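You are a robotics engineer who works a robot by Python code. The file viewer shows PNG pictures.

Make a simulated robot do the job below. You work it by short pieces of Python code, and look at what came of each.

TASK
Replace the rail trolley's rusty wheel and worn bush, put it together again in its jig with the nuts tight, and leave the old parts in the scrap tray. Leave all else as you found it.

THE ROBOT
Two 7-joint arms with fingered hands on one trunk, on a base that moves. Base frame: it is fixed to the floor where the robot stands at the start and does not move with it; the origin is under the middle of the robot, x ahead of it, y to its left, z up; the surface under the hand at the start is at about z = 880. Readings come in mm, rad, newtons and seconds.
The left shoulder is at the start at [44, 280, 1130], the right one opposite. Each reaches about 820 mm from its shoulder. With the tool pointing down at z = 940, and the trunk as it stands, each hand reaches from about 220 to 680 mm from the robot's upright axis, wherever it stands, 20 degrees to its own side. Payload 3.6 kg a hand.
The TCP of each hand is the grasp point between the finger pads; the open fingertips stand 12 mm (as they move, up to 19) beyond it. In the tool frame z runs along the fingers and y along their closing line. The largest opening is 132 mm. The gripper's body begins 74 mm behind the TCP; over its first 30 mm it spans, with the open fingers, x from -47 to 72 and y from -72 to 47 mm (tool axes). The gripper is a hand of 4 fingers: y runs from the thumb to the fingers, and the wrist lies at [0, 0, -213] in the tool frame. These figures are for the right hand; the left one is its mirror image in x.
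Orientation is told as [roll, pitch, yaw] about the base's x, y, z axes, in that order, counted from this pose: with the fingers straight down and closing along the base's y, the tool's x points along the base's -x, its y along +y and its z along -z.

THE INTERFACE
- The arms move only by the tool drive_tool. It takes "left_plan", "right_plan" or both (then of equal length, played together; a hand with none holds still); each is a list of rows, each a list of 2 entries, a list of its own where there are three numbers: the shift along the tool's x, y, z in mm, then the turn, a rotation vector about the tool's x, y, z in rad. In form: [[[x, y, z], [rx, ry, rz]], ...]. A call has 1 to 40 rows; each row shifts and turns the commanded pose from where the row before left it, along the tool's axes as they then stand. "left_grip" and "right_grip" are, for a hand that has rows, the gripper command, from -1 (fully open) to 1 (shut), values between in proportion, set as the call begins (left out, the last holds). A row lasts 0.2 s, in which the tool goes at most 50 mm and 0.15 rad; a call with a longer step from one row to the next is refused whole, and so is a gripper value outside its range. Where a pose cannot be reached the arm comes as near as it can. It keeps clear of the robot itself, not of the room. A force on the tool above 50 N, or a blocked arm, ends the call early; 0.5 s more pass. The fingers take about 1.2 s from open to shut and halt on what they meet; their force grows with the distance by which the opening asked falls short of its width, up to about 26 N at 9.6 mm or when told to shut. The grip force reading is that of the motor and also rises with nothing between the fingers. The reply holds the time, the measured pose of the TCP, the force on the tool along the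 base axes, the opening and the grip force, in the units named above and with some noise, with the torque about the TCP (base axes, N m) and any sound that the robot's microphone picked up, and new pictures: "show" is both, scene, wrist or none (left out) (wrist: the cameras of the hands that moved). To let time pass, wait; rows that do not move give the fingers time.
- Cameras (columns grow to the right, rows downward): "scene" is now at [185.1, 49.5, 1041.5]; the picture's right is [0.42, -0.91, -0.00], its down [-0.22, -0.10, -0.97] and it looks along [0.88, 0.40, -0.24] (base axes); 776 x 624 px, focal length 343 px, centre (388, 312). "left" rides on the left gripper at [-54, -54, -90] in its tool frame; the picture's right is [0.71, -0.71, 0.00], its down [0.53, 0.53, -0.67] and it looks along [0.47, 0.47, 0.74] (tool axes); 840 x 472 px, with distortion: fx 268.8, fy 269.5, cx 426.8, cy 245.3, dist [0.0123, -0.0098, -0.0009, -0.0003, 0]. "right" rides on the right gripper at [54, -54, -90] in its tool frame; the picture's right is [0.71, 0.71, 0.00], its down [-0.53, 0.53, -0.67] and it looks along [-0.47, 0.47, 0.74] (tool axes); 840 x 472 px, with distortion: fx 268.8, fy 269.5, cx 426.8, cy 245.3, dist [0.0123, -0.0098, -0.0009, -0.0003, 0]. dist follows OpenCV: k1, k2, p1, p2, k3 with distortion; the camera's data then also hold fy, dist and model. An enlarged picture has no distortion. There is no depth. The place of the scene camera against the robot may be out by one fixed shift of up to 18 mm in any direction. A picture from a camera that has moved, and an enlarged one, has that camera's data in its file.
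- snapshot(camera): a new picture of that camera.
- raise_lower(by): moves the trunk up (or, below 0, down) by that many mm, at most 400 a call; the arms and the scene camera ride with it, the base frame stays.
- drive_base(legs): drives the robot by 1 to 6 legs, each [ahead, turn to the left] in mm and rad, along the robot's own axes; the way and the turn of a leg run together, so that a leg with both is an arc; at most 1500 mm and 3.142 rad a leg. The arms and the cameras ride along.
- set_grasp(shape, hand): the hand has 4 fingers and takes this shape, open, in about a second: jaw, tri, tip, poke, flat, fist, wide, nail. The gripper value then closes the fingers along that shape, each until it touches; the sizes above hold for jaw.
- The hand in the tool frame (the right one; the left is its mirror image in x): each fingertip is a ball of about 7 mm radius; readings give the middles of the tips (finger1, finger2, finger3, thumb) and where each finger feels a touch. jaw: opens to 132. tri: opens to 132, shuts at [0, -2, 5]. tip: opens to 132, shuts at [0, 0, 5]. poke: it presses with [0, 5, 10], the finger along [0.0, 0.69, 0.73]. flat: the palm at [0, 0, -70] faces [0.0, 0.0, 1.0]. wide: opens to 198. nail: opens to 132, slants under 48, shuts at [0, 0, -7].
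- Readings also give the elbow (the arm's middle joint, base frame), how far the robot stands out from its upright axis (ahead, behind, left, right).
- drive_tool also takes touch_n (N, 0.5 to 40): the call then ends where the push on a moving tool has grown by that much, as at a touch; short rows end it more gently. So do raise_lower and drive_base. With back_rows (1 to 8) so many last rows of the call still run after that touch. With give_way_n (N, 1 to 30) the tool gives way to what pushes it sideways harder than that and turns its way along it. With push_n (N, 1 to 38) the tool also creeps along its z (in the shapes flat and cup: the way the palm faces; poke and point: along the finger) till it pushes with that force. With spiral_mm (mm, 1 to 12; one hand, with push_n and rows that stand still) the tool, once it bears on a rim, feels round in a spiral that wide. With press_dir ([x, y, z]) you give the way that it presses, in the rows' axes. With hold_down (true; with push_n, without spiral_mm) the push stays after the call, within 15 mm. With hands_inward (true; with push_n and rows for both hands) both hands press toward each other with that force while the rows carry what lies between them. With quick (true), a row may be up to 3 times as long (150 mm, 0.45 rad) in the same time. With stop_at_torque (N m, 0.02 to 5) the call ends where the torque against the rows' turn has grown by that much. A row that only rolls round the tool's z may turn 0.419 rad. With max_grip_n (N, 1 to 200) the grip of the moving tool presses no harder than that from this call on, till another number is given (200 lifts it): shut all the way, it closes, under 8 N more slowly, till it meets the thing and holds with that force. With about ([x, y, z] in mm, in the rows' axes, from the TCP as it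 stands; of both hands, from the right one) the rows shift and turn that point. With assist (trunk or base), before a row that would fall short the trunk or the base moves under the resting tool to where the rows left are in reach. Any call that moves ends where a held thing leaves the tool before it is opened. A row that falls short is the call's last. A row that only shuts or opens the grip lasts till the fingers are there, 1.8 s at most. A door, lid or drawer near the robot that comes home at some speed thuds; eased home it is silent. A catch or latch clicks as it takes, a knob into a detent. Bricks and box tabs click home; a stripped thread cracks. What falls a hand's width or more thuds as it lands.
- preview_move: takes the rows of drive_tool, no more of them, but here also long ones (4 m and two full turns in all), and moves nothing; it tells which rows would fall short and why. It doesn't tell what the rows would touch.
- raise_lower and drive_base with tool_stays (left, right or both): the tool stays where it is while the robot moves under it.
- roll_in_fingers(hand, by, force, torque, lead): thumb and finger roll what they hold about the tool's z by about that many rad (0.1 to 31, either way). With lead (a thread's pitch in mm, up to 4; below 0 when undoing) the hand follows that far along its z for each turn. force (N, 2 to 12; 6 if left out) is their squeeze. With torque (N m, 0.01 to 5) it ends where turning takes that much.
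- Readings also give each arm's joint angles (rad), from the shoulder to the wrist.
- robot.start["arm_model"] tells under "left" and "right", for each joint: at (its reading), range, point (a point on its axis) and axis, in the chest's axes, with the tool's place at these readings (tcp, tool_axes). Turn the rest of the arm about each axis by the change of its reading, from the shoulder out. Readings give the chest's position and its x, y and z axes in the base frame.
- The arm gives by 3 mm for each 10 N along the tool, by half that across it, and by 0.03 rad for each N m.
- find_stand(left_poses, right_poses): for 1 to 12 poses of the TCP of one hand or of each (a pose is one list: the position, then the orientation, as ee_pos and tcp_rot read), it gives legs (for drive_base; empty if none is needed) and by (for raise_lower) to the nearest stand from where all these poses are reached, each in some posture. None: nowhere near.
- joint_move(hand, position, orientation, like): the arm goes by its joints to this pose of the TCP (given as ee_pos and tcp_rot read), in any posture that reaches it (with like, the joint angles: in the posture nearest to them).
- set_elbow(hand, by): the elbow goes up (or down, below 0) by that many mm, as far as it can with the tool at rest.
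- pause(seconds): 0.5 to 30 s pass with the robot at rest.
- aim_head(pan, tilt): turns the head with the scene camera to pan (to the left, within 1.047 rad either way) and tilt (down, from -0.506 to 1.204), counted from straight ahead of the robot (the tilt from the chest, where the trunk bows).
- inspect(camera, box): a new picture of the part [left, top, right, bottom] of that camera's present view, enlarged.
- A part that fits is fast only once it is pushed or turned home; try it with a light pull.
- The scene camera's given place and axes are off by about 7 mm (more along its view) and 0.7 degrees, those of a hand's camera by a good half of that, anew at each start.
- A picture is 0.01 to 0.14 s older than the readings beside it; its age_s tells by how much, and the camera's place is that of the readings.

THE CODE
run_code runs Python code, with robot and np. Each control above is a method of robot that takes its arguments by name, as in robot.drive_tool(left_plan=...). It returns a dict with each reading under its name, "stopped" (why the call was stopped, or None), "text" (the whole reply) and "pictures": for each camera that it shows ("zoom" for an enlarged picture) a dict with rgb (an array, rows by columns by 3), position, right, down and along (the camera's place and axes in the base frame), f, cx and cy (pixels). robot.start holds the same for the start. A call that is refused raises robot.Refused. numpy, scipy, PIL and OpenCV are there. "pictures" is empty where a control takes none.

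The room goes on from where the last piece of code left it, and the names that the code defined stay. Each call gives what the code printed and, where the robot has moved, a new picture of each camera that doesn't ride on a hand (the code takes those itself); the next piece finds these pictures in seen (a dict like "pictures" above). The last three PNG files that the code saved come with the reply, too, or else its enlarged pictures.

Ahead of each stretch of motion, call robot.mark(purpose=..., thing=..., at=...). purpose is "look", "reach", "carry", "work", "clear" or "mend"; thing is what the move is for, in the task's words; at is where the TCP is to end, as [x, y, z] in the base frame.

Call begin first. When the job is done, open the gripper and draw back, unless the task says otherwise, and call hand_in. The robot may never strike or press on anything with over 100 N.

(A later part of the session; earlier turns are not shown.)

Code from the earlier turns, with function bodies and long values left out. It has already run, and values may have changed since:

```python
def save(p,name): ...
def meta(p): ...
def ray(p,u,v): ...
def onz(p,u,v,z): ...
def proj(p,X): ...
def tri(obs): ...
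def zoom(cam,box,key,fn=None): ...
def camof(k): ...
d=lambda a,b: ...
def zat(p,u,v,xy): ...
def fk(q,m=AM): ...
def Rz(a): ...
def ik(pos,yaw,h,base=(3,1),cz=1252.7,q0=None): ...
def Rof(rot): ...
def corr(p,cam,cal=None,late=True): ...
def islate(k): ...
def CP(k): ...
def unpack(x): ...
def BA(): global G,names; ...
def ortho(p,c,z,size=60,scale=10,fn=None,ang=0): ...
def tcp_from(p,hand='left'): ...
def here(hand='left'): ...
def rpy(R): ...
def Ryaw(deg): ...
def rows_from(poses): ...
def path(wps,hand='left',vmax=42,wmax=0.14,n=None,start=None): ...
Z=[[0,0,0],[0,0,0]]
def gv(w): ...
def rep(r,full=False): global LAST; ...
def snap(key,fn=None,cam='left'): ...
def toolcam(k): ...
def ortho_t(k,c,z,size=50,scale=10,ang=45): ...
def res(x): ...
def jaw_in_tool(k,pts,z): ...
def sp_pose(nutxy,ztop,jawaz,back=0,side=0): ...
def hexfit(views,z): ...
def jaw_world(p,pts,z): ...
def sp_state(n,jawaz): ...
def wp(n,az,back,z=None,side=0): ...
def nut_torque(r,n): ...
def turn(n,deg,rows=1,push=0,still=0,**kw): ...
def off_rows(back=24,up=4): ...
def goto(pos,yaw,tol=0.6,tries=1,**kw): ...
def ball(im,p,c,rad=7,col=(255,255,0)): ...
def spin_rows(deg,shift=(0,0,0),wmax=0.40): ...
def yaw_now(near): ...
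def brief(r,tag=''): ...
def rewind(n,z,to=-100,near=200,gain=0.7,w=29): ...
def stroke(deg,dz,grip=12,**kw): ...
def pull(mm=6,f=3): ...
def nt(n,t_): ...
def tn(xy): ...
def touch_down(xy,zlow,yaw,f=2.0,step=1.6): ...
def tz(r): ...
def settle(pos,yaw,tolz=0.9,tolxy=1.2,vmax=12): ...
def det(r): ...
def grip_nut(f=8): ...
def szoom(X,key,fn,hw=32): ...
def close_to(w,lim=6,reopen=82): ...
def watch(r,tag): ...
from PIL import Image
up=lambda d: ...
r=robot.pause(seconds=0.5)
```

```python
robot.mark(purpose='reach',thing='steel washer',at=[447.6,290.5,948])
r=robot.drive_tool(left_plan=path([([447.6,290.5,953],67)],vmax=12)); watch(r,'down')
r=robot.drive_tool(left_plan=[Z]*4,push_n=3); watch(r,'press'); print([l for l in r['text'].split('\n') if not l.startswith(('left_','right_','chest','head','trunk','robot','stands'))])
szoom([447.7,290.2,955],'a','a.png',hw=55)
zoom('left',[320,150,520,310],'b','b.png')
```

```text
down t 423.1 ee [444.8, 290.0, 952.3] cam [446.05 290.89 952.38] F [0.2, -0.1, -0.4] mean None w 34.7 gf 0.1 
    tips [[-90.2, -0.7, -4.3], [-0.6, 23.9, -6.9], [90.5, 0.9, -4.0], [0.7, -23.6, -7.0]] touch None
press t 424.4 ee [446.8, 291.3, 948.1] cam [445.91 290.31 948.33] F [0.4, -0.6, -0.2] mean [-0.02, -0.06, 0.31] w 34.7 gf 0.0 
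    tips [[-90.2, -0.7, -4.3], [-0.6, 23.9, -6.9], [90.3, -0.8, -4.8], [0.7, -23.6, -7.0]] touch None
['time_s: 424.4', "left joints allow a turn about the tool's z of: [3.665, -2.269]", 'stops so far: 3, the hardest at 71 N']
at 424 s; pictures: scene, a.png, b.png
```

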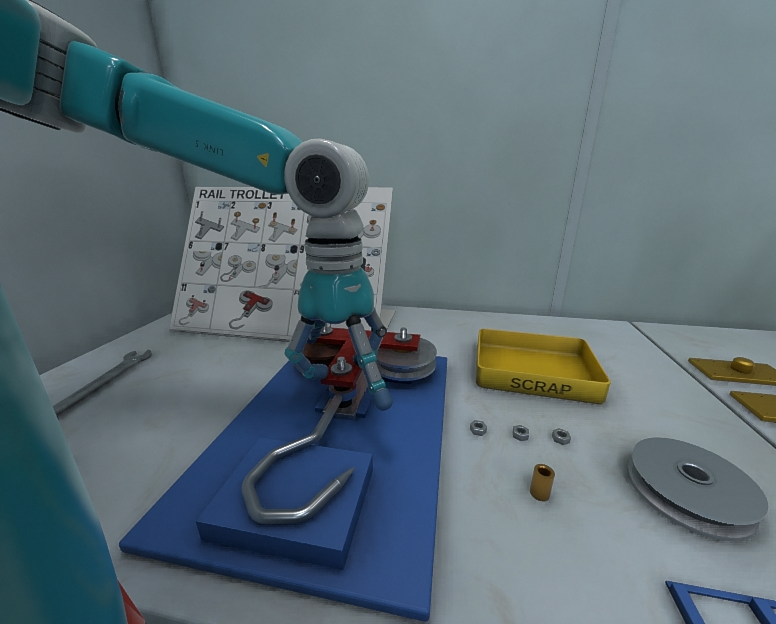

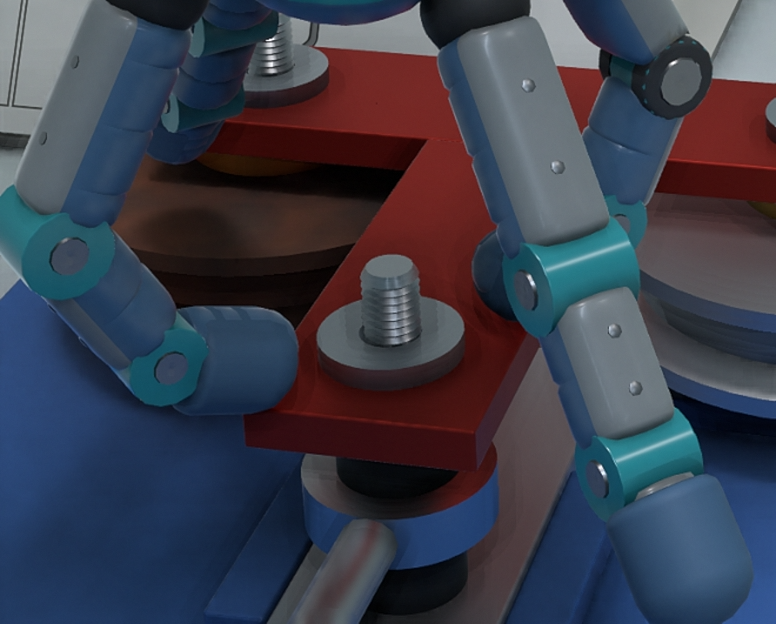

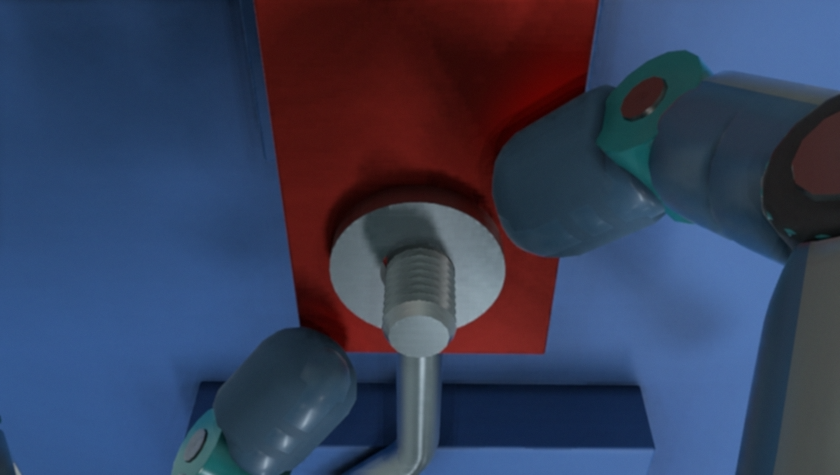

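```python
t,R=here(); e=np.array([447.6,290.5,t[2]])-t
r=robot.drive_tool(left_plan=[[(R.T@e).tolist(),[0,0,0]]]+[Z]*4,push_n=3); watch(r,'press')
zoom('left',[320,150,520,310],'b','b.png')
szoom([447.7,290.2,955],'a','a.png',hw=55)
```

```text
press t 425.7 ee [448.8, 289.6, 945.0] cam [448.57 289.23 944.78] F [0.3, -0.1, 4.9] mean [0.11, 0.32, 1.42] w 35.8 gf 0.0 
    tips [[-90.2, -0.7, -4.3], [-0.6, 23.9, -6.9], [90.1, -0.1, -3.8], [0.7, -23.6, -7.0]] touch [None, [-0.8, 20.9, -1.0], None, None]
at 426 s; pictures: scene, b.png, a.png
```

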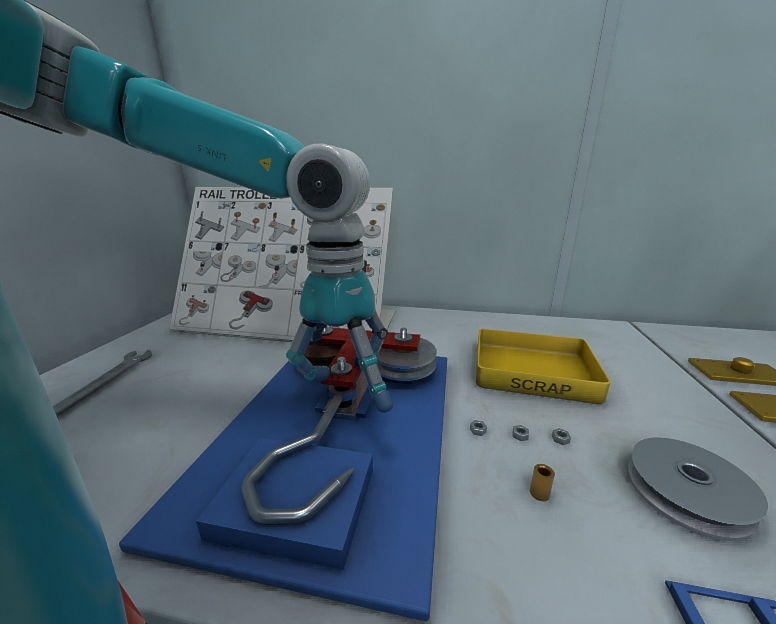

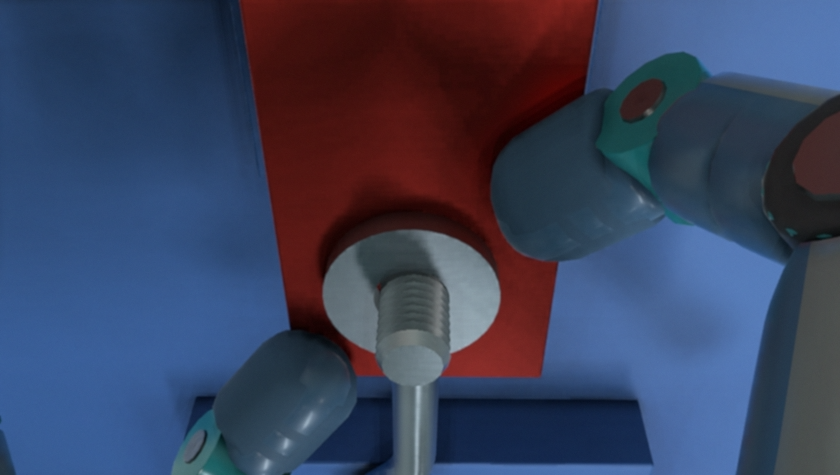

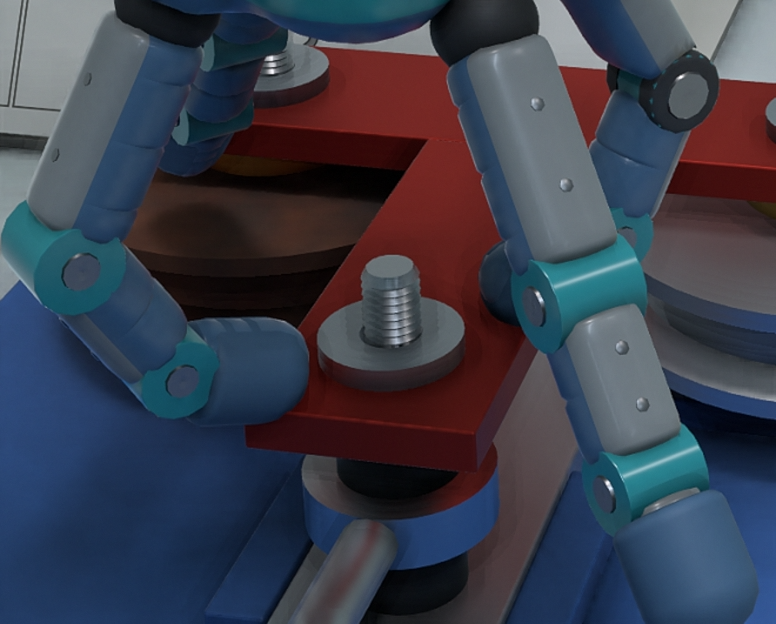

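```python
robot.mark(purpose='work',thing='steel washer',at=[448,290,945])
r=robot.drive_tool(left_plan=[Z]*2,left_grip=1,max_grip_n=5,push_n=3); watch(r,'shut')
zoom('left',[320,150,520,310],'b','b.png')
szoom([447.7,290.2,955],'a','a.png',hw=55)
```

```text
shut t 426.6 ee [448.1, 291.2, 944.5] cam [448.7  290.56 944.72] F [0.1, 0.1, 1.1] mean [-0.07, -0.12, 2.68] w 20.3 gf 0.1 
    tips [[-92.4, -0.6, -6.4], [0.6, 15.8, -7.2], [96.3, -0.1, -9.0], [0.4, -15.5, -6.9]] touch [None, [-2.3, 13.2, -1.9], None, None]
at 427 s; pictures: scene, b.png, a.png
```

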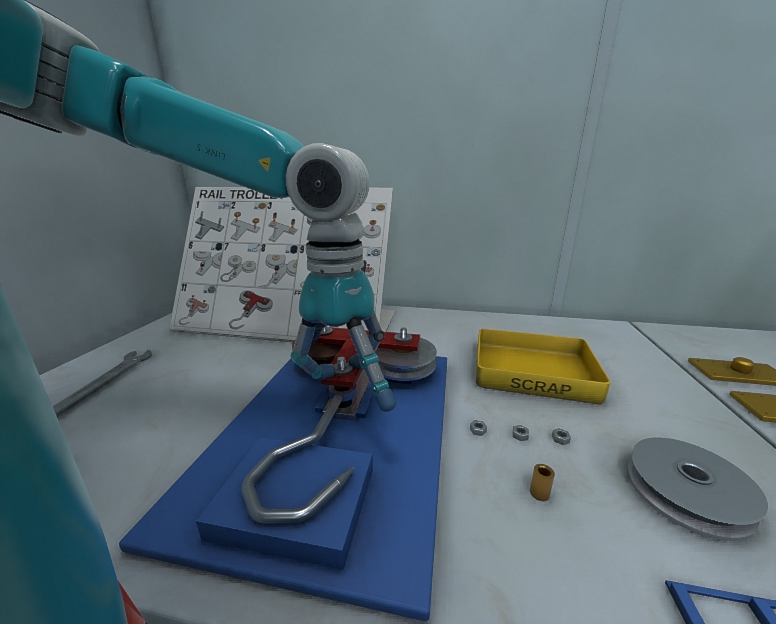

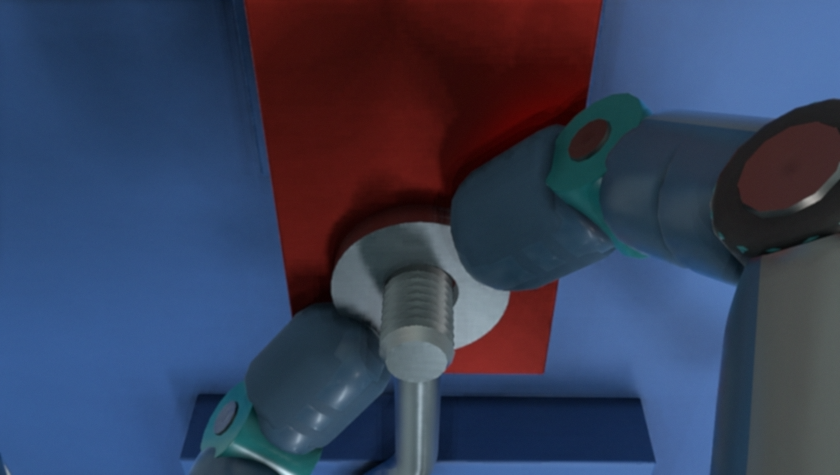

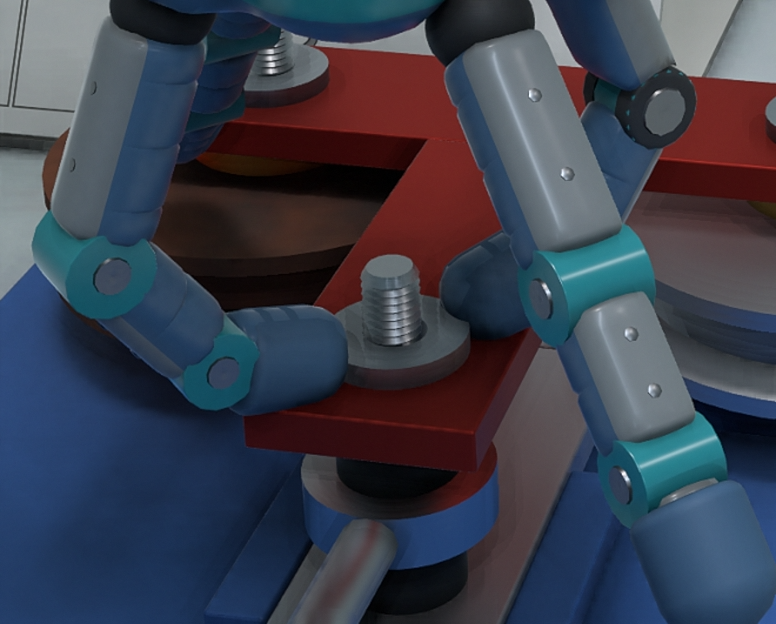

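```python
r=robot.drive_tool(left_plan=[Z]*2); watch(r,'settle')
r=robot.drive_tool(left_plan=[up(4),up(4),Z]); watch(r,'lift')
zoom('left',[320,150,520,310],'b','b.png')
szoom([447.7,290.2,955],'a','a.png',hw=55)
```

```text
settle t 427.5 ee [445.7, 291.9, 944.8] cam [446.31 291.49 944.16] F [-3.5, 1.8, 2.9] mean [-0.78, 0.47, 3.17] w 16.5 gf 4.7 
    tips [[-88.8, -0.2, -2.9], [-0.4, 13.8, -7.4], [88.7, 0.6, -3.2], [0.1, -12.6, -8.2]] touch None
lift t 428.6 ee [447.6, 291.3, 953.4] cam [448.47 289.72 953.89] F [-1.1, 0.1, 1.5] mean None w 0.1 gf 4.2 
    tips [[-91.6, 0.3, -6.1], [0.0, 15.2, -1.8], [94.9, -0.1, -7.0], [-0.2, -9.8, -1.9]] touch [None, None, None, [-0.1, -4.1, -1.7]]
at 429 s; pictures: scene, b.png, a.png
```

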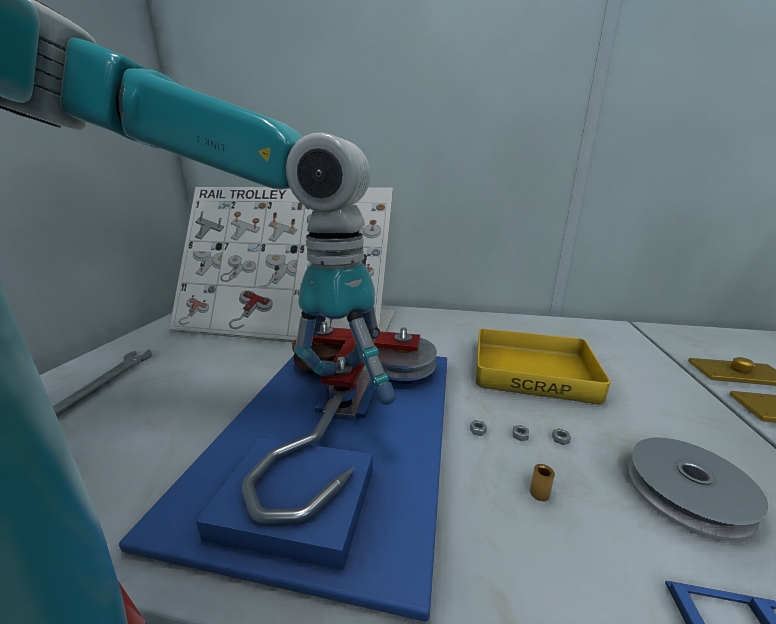

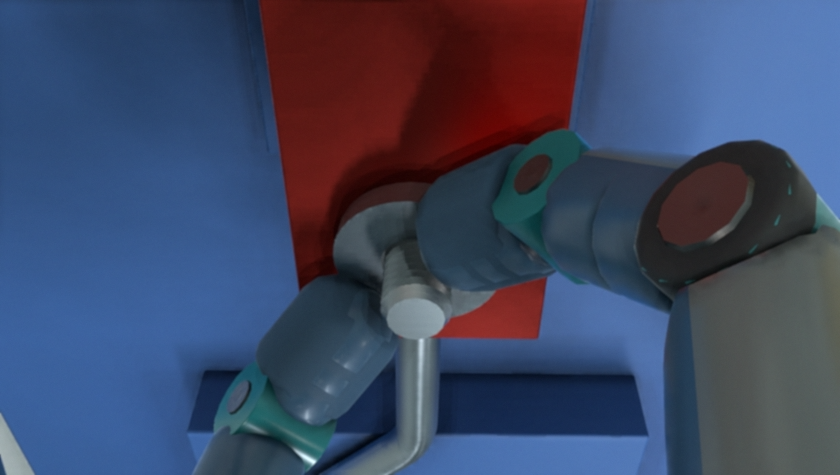

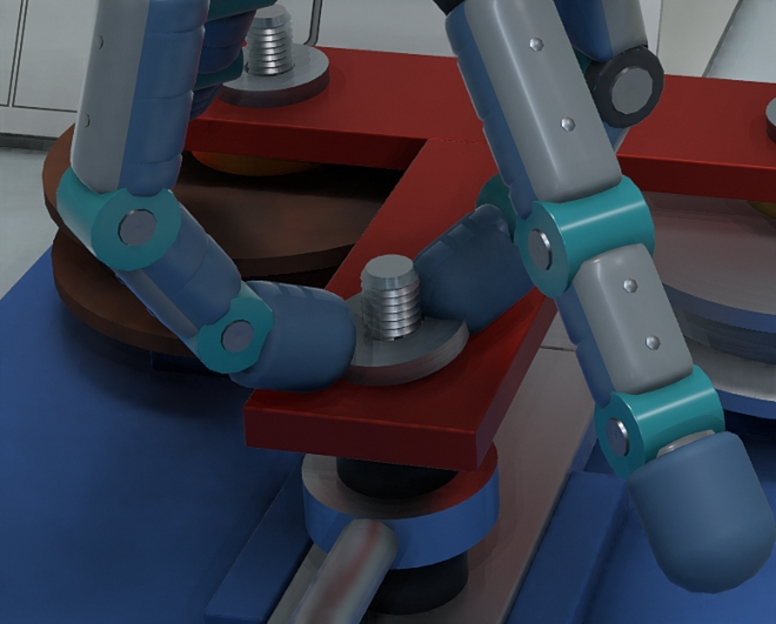

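```python
robot.mark(purpose='mend',thing='steel washer',at=[447.7,290.2,945])
r=robot.drive_tool(left_plan=[Z],left_grip=gv(33),max_grip_n=10); watch(r,'open')
zoom('left',[320,150,520,310],'b','b.png')
r=robot.drive_tool(left_plan=path([([447.7,290.2,946.5],67)],vmax=6)+[Z]*3,push_n=3); watch(r,'press')
szoom([447.7,290.2,955],'a','a.png',hw=55)
zoom('left',[320,150,520,310],'c','c.png')
```

```text
open t 429.7 ee [447.7, 291.4, 952.9] cam [448.67 289.81 953.39] F [-1.3, -0.3, 1.1] mean [-0.83, 0.1, 0.07] w 32.2 gf 0.1 
    tips [[-96.1, 0.5, -9.2], [0.6, 23.6, -5.5], [94.5, -0.1, -7.0], [0.1, -22.9, -7.1]] touch None
press t 431.2 ee [447.1, 290.5, 945.5] cam [447.56 290.76 944.5 ] F [0.4, 0.9, 2.3] mean [0.18, 0.01, 4.72] w 33.3 gf 0.0 
    tips [[-96.1, 0.5, -9.2], [0.1, 22.4, -6.8], [96.1, 0.7, -8.4], [0.1, -22.9, -7.1]] touch [None, [-0.2, 20.3, -0.4], None, [0.0, -19.6, -1.4]]
at 431 s; pictures: scene, b.png, a.png, c.png
```

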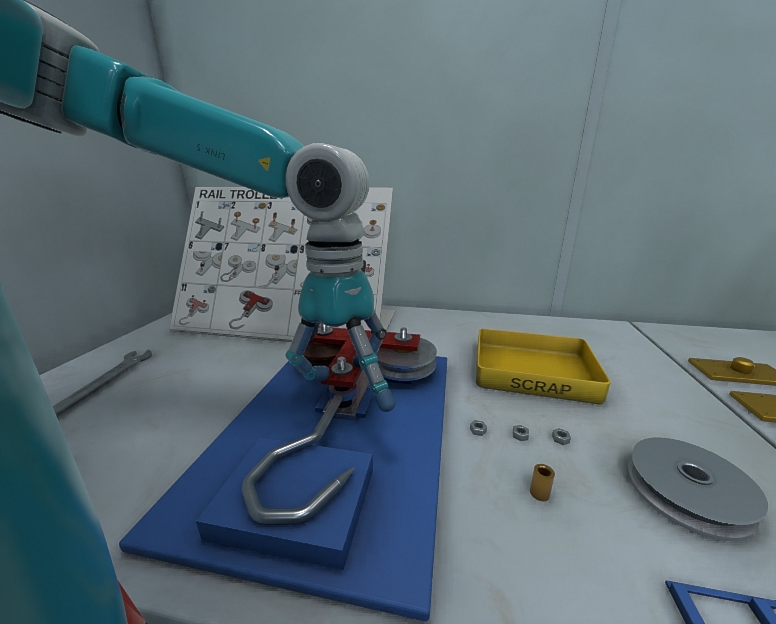

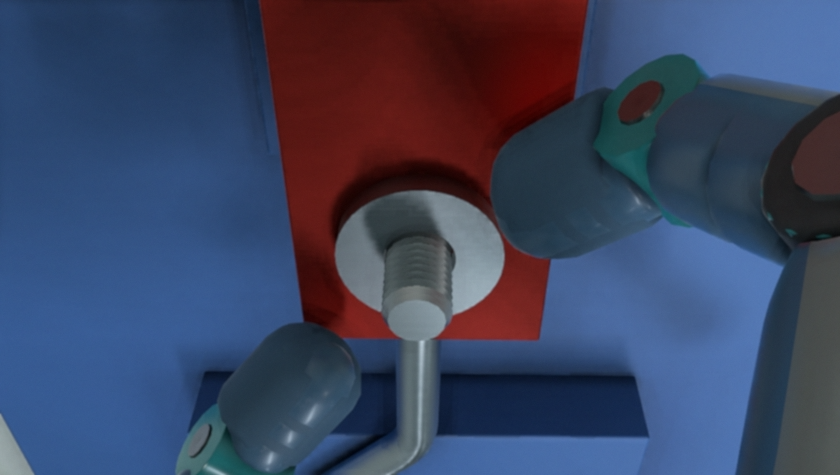

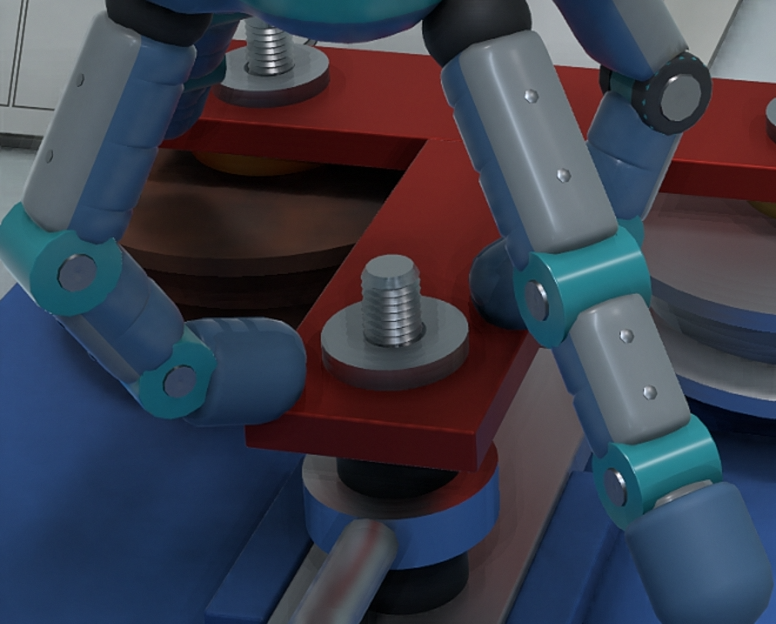

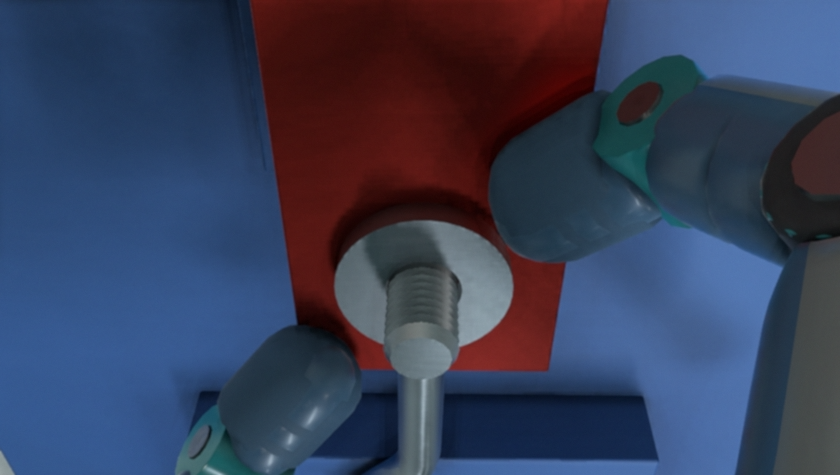

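```python
robot.mark(purpose='work',thing='steel washer',at=[447.7,290.2,945])
r=robot.drive_tool(left_plan=[Z]*2,left_grip=gv(22),max_grip_n=2); watch(r,'shut')
zoom('left',[320,150,520,310],'b','b.png')
r=robot.pause(seconds=0.5); watch(r,'p')
szoom([447.7,290.2,955],'a','a.png',hw=55)
zoom('left',[320,150,520,310],'c','c.png')
```

```text
shut t 432.8 ee [448.8, 291.6, 943.5] cam [447.01 289.92 944.2 ] F [-0.6, -1.4, 4.8] mean [0.1, -0.26, 2.53] w 22.4 gf 1.4 
    tips [[-89.9, -0.4, -3.6], [0.0, 16.7, -7.6], [91.4, -0.3, -5.2], [-0.3, -16.5, -8.3]] touch None
p t 433.4 ee [448.8, 291.8, 943.5] cam [447.   290.02 944.21] F [0.3, 0.2, 2.1] mean [0.15, -0.59, 3.21] w 22.7 gf 1.8 
    tips [[-89.9, -0.4, -3.6], [0.0, 16.7, -7.6], [88.0, 0.0, -3.2], [-0.3, -16.5, -8.3]] touch [None, [0.2, 12.8, -2.0], None, [-1.0, -12.9, -2.3]]
at 433 s; pictures: scene, b.png, a.png, c.png
```

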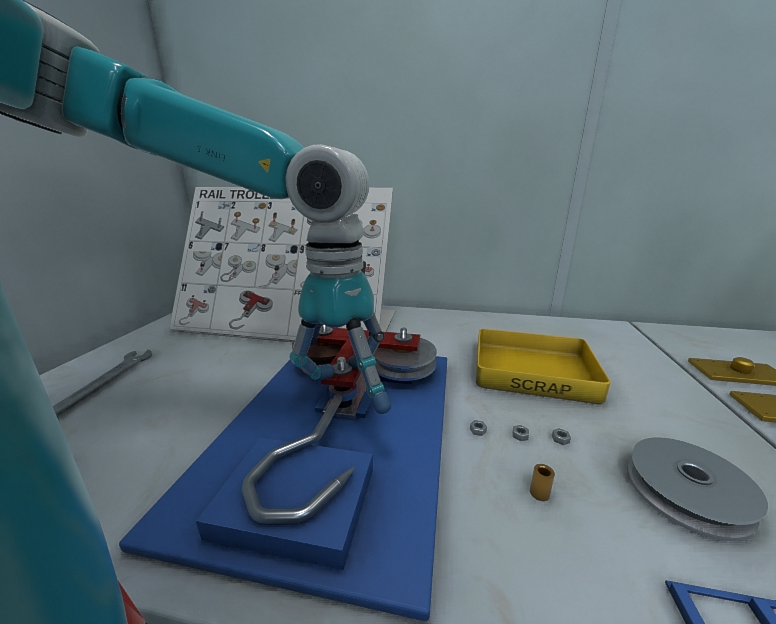

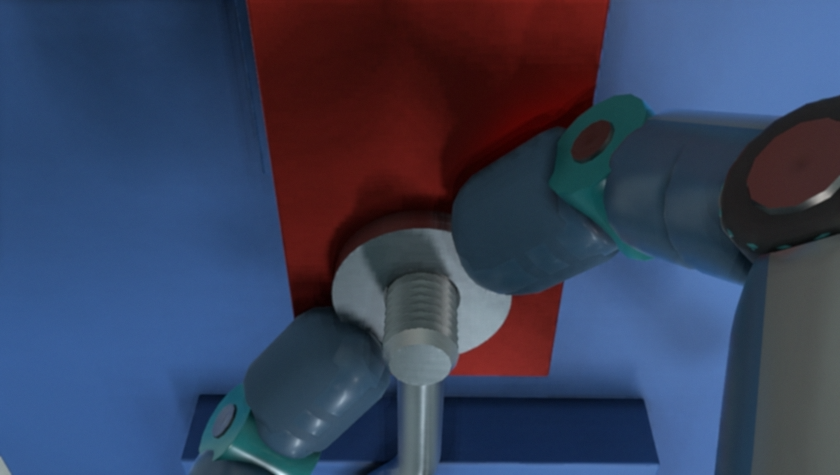

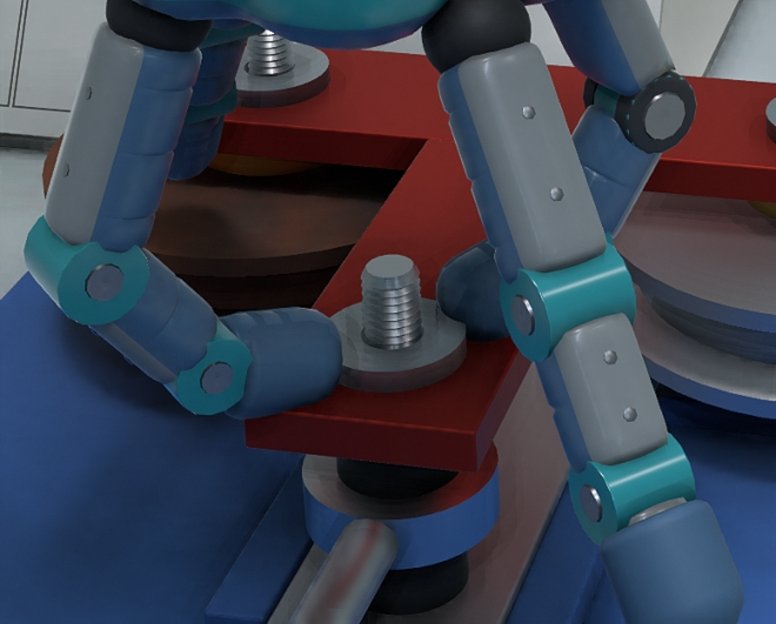

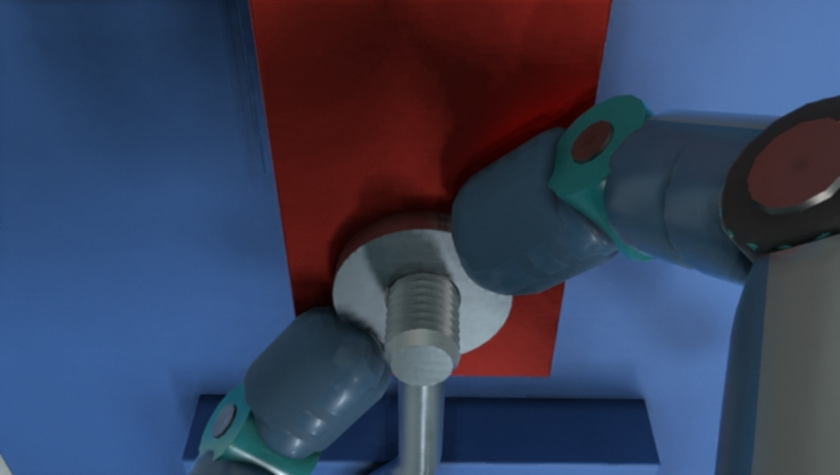

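```python
r=robot.drive_tool(left_plan=[up(4),up(5),Z]); watch(r,'lift')
zoom('left',[320,150,520,310],'b','b.png')
szoom([447.7,290.2,955],'a','a.png',hw=55)
```

```text
lift t 434.5 ee [446.5, 290.1, 951.3] cam [447.45 291.46 951.66] F [-0.9, 0.2, -0.2] mean None w 22.2 gf 0.0 stopped in row 3 (left hand): the held thing left the tool; the commanded pose is now the measured one
    tips [[-95.6, 0.0, -8.7], [-0.1, 17.5, -6.3], [96.4, -0.2, -8.6], [0.7, -18.0, -6.6]] touch None
at 435 s; pictures: scene, b.png, a.png
```

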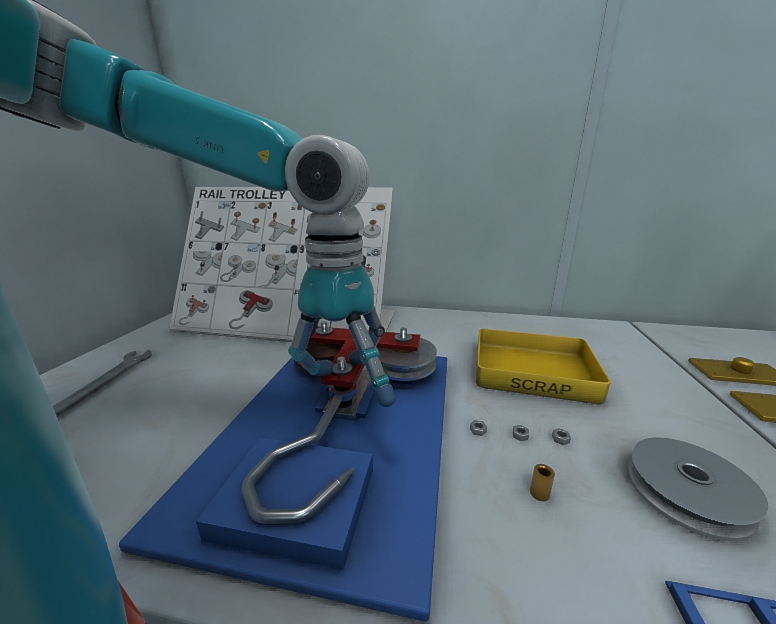

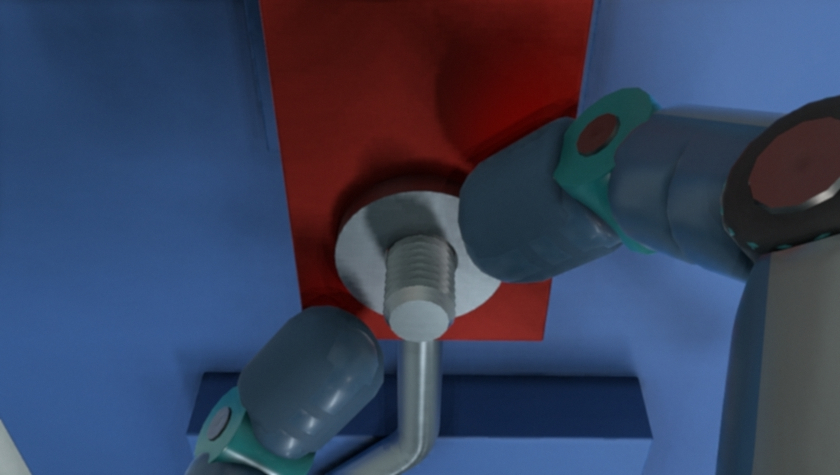

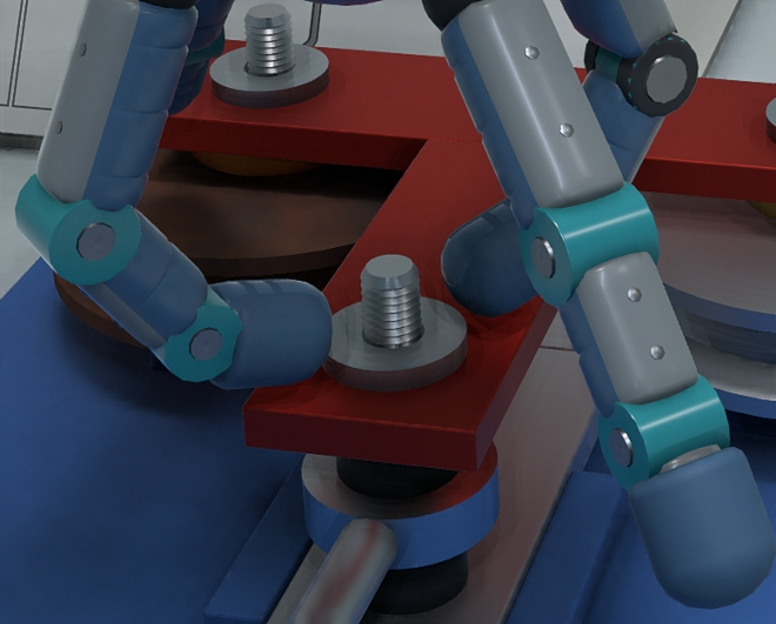

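```python
robot.mark(purpose='mend',thing='steel washer',at=[447.7,290.2,945])
r=robot.drive_tool(left_plan=[Z]+path([([447.9,290.0,945.5],67)],vmax=6)+[Z]*2,left_grip=gv(30),max_grip_n=10,push_n=2); watch(r,'press')
r=robot.drive_tool(left_plan=[Z]*2,left_grip=1,max_grip_n=2); watch(r,'shut')
ims=[]
for k in range(4):
    ims.append(zoom('left',[370,200,470,290],'b')['rgb'])
    r=robot.pause(seconds=0.5); watch(r,'p%d'%k)
Image.fromarray(np.vstack([np.hstack(ims[:2]),np.hstack(ims[2:])])).save('m.png')
szoom([447.7,290.2,955],'a','a.png',hw=45)
```

```text
press t 436.1 ee [448.0, 288.2, 945.5] cam [447.54 288.37 944.5 ] F [0.5, 0.4, 2.8] mean [0.3, 0.0, 4.19] w 30.7 gf 0.0 
    tips [[-96.5, 0.0, -10.3], [-0.5, 21.3, -6.9], [96.4, -0.2, -8.6], [-0.7, -22.1, -7.2]] touch [None, [0.3, 17.6, -1.8], None, [-0.5, -18.0, -1.1]]
shut t 437.2 ee [447.8, 288.6, 945.7] cam [447.24 288.69 944.87] F [-0.1, -0.5, 2.8] mean [0.08, -0.33, 4.56] w 19.1 gf 1.9 
    tips [[-94.5, 0.2, -9.3], [0.2, 16.4, -6.8], [95.2, 0.0, -9.0], [0.6, -15.4, -6.9]] touch [None, [-0.5, 11.8, -1.8], None, [-0.3, -11.8, -3.0]]
p0 t 439.5 ee [447.7, 288.5, 945.6] cam [447.41 288.7  944.51] F [-0.1, -0.4, 7.0] mean [-0.05, -0.52, 4.45] w 19.3 gf 2.1 
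    tips [[-89.5, 0.1, -4.6], [0.2, 16.4, -6.8], [90.3, -0.6, -3.5], [0.6, -15.4, -6.9]] touch None
p1 t 440.1 ee [447.7, 288.5, 945.7] cam [447.24 288.68 944.68] F [-1.1, 0.1, 7.2] mean [0.29, -0.05, 4.57] w 19.4 gf 2.1 
    tips [[-89.5, 0.1, -4.6], [0.2, 16.4, -6.8], [89.9, 0.6, -4.7], [0.6, -15.4, -6.9]] touch None
p2 t 440.7 ee [447.7, 288.5, 945.6] cam [447.24 288.67 944.68] F [-0.7, 0.3, 6.3] mean [0.09, 0.01, 3.85] w 19.7 gf 2.6 
    tips [[-89.5, 0.1, -4.6], [0.2, 16.4, -6.8], [89.9, 0.6, -4.7], [0.6, -15.4, -6.9]] touch None
p3 t 441.4 ee [447.7, 288.5, 945.6] cam [447.25 288.67 944.57] F [-0.7, -0.7, 6.0] mean [0.23, -0.05, 4.6] w 19.6 gf 2.3 
    tips [[-89.5, 0.1, -4.6], [0.2, 16.4, -6.8], [89.9, 0.6, -4.7], [0.6, -15.4, -6.9]] touch None
at 441 s; pictures: scene, m.png, a.png
```

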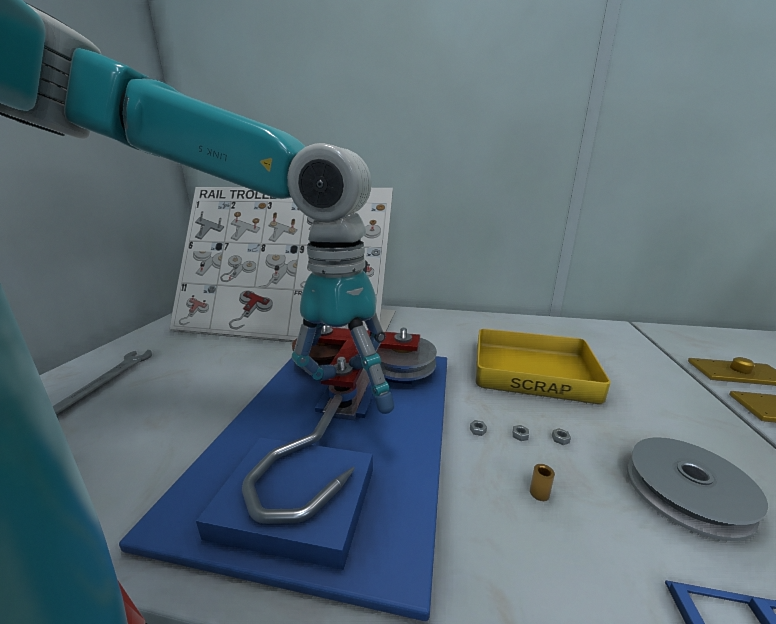

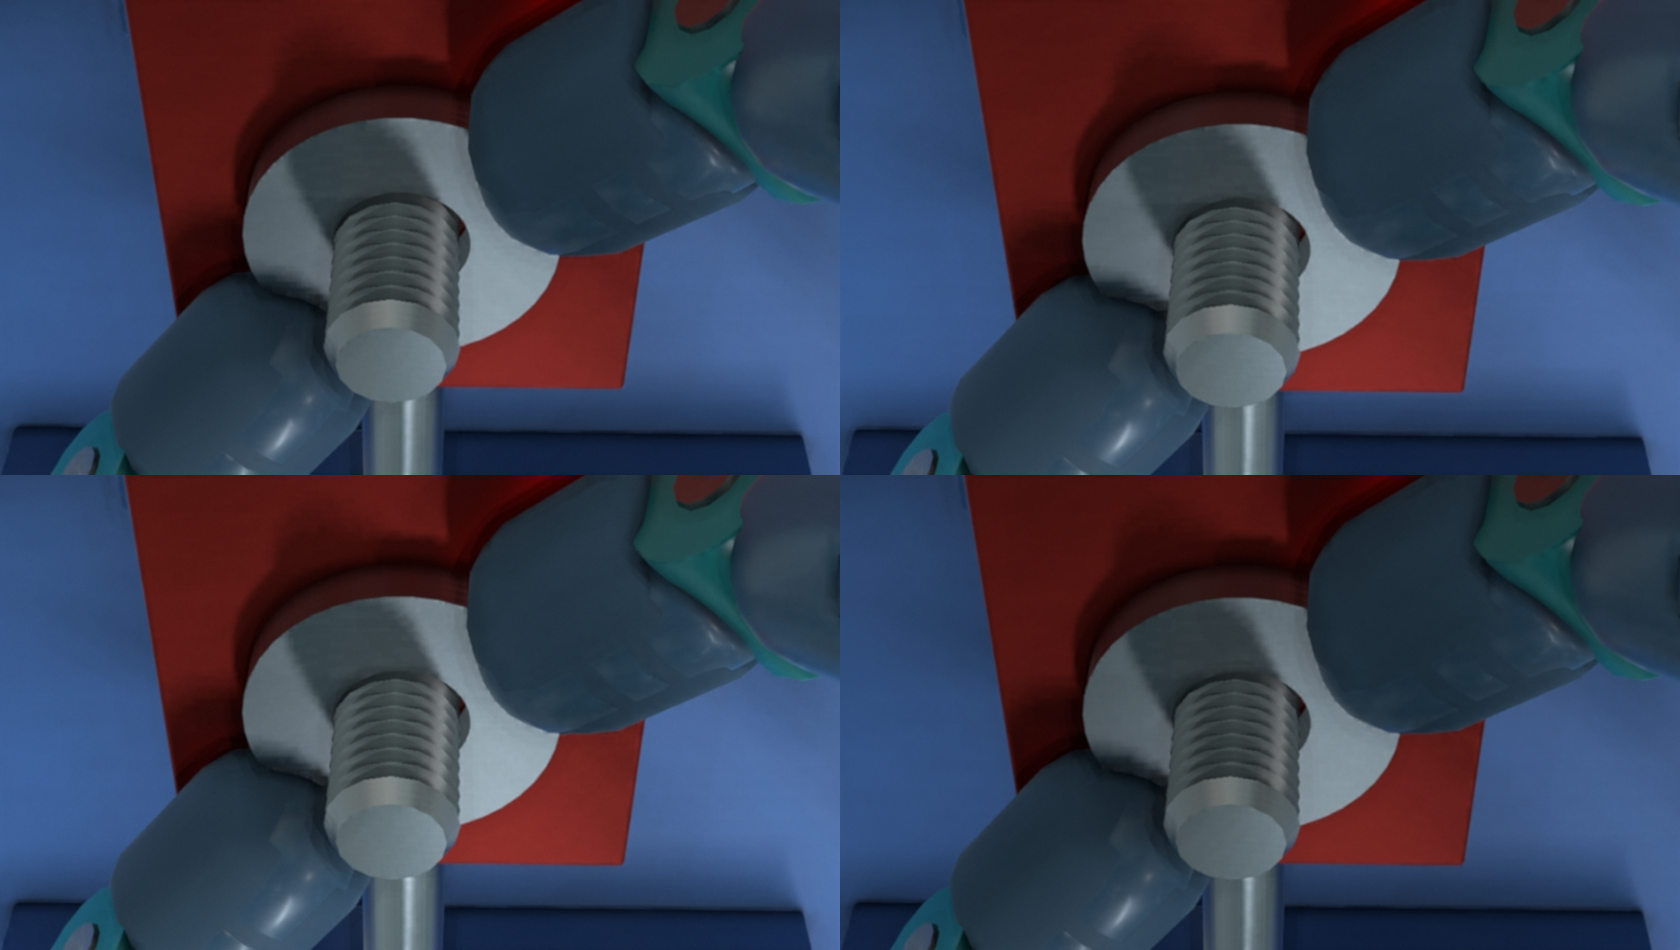

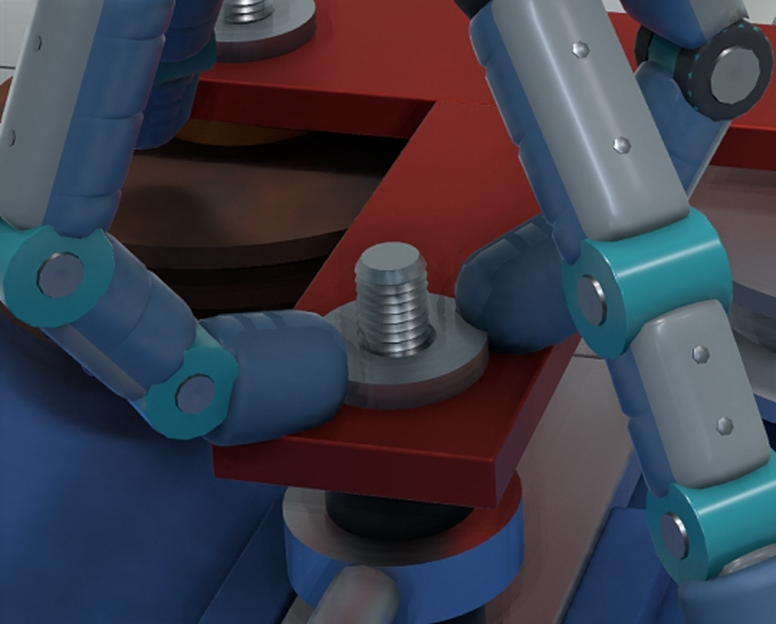

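```python
robot.mark(purpose='work',thing='steel washer',at=[447.7,290.2,953])
t,R=here(); e=np.array([447.7,290.0,t[2]])-t; e=R.T@e
r=robot.drive_tool(left_plan=[[[e[0]*.4,e[1]*.4,-2],[0,0,0]],[[e[0]*.4,e[1]*.4,-2],[0,0,0]],Z]); watch(r,'lift')
zoom('left',[370,200,470,290],'b','b.png')
szoom([447.7,290.2,955],'a','a.png',hw=45)
```

```text
lift t 442.6 ee [447.5, 289.4, 946.8] cam [448.23 288.26 947.07] F [-1.1, 0.4, -0.1] mean None w 18.5 gf 1.8 
    tips [[-89.5, 0.1, -4.6], [-0.2, 15.2, -7.7], [89.9, 0.6, -4.7], [0.6, -15.4, -6.9]] touch [None, [0.0, 11.3, -1.1], None, [-1.0, -12.6, -1.5]]
at 443 s; pictures: scene, b.png, a.png
```

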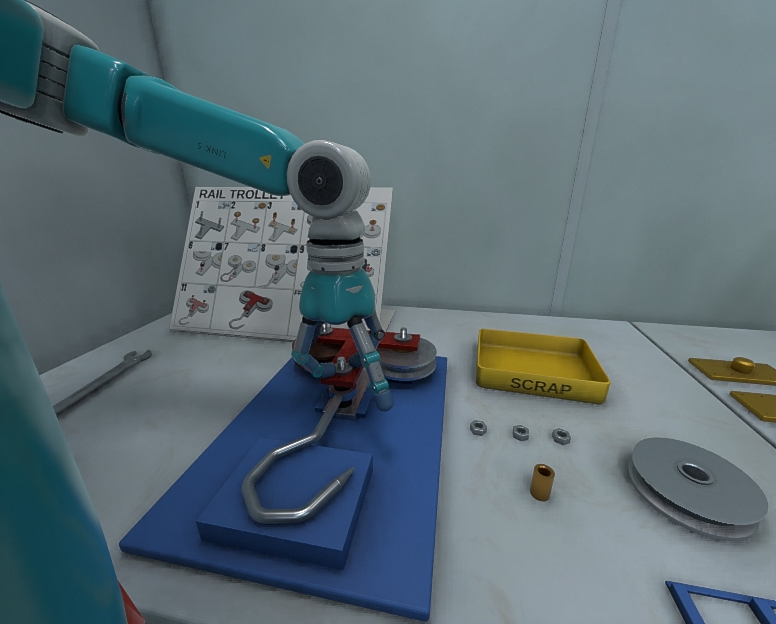

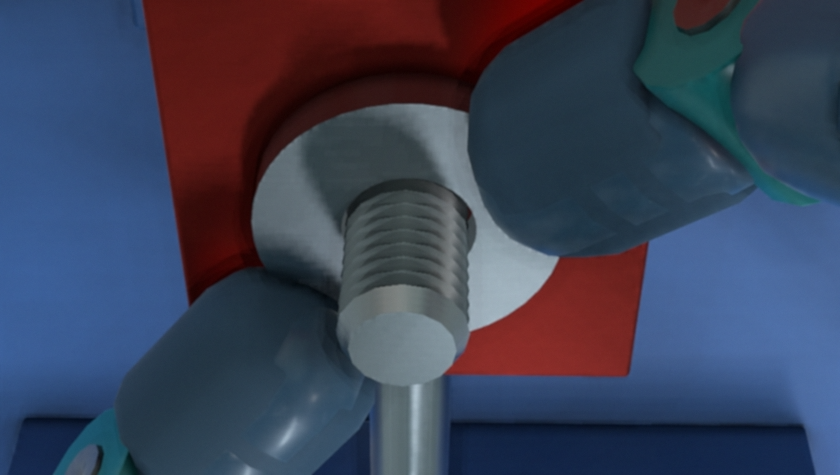

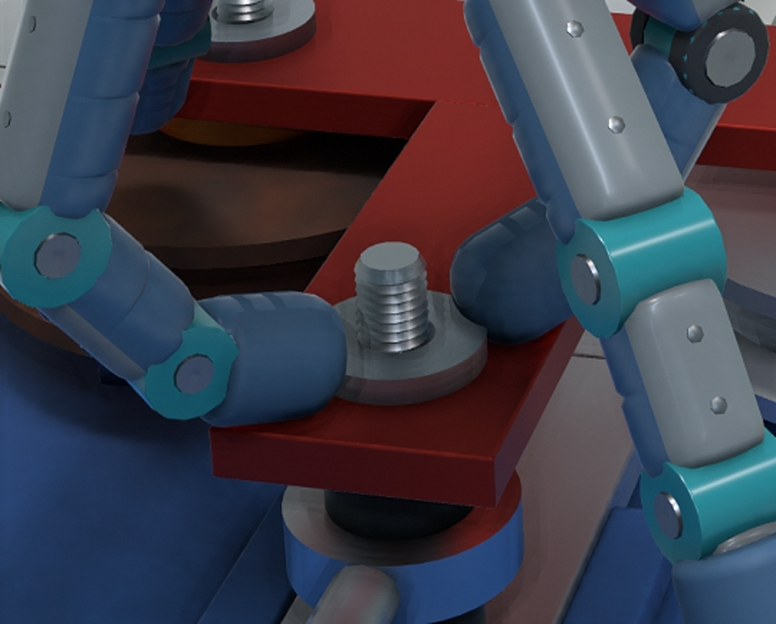

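```python
r=robot.drive_tool(left_plan=[up(3),up(3),Z]); watch(r,'lift')
zoom('left',[370,200,470,290],'b','b.png')
szoom([447.7,290.2,955],'a','a.png',hw=45)
```

```text
lift t 444.0 ee [448.8, 288.3, 953.6] cam [448.5  288.96 953.38] F [-0.9, 0.8, -0.7] mean None w 18.0 gf 2.4 
    tips [[-89.5, 0.1, -4.6], [-0.4, 16.1, -6.7], [89.9, 0.6, -4.7], [0.0, -15.2, -6.6]] touch [None, [1.4, 12.1, -1.4], None, [-1.8, -10.9, -1.4]]
at 444 s; pictures: scene, b.png, a.png
```

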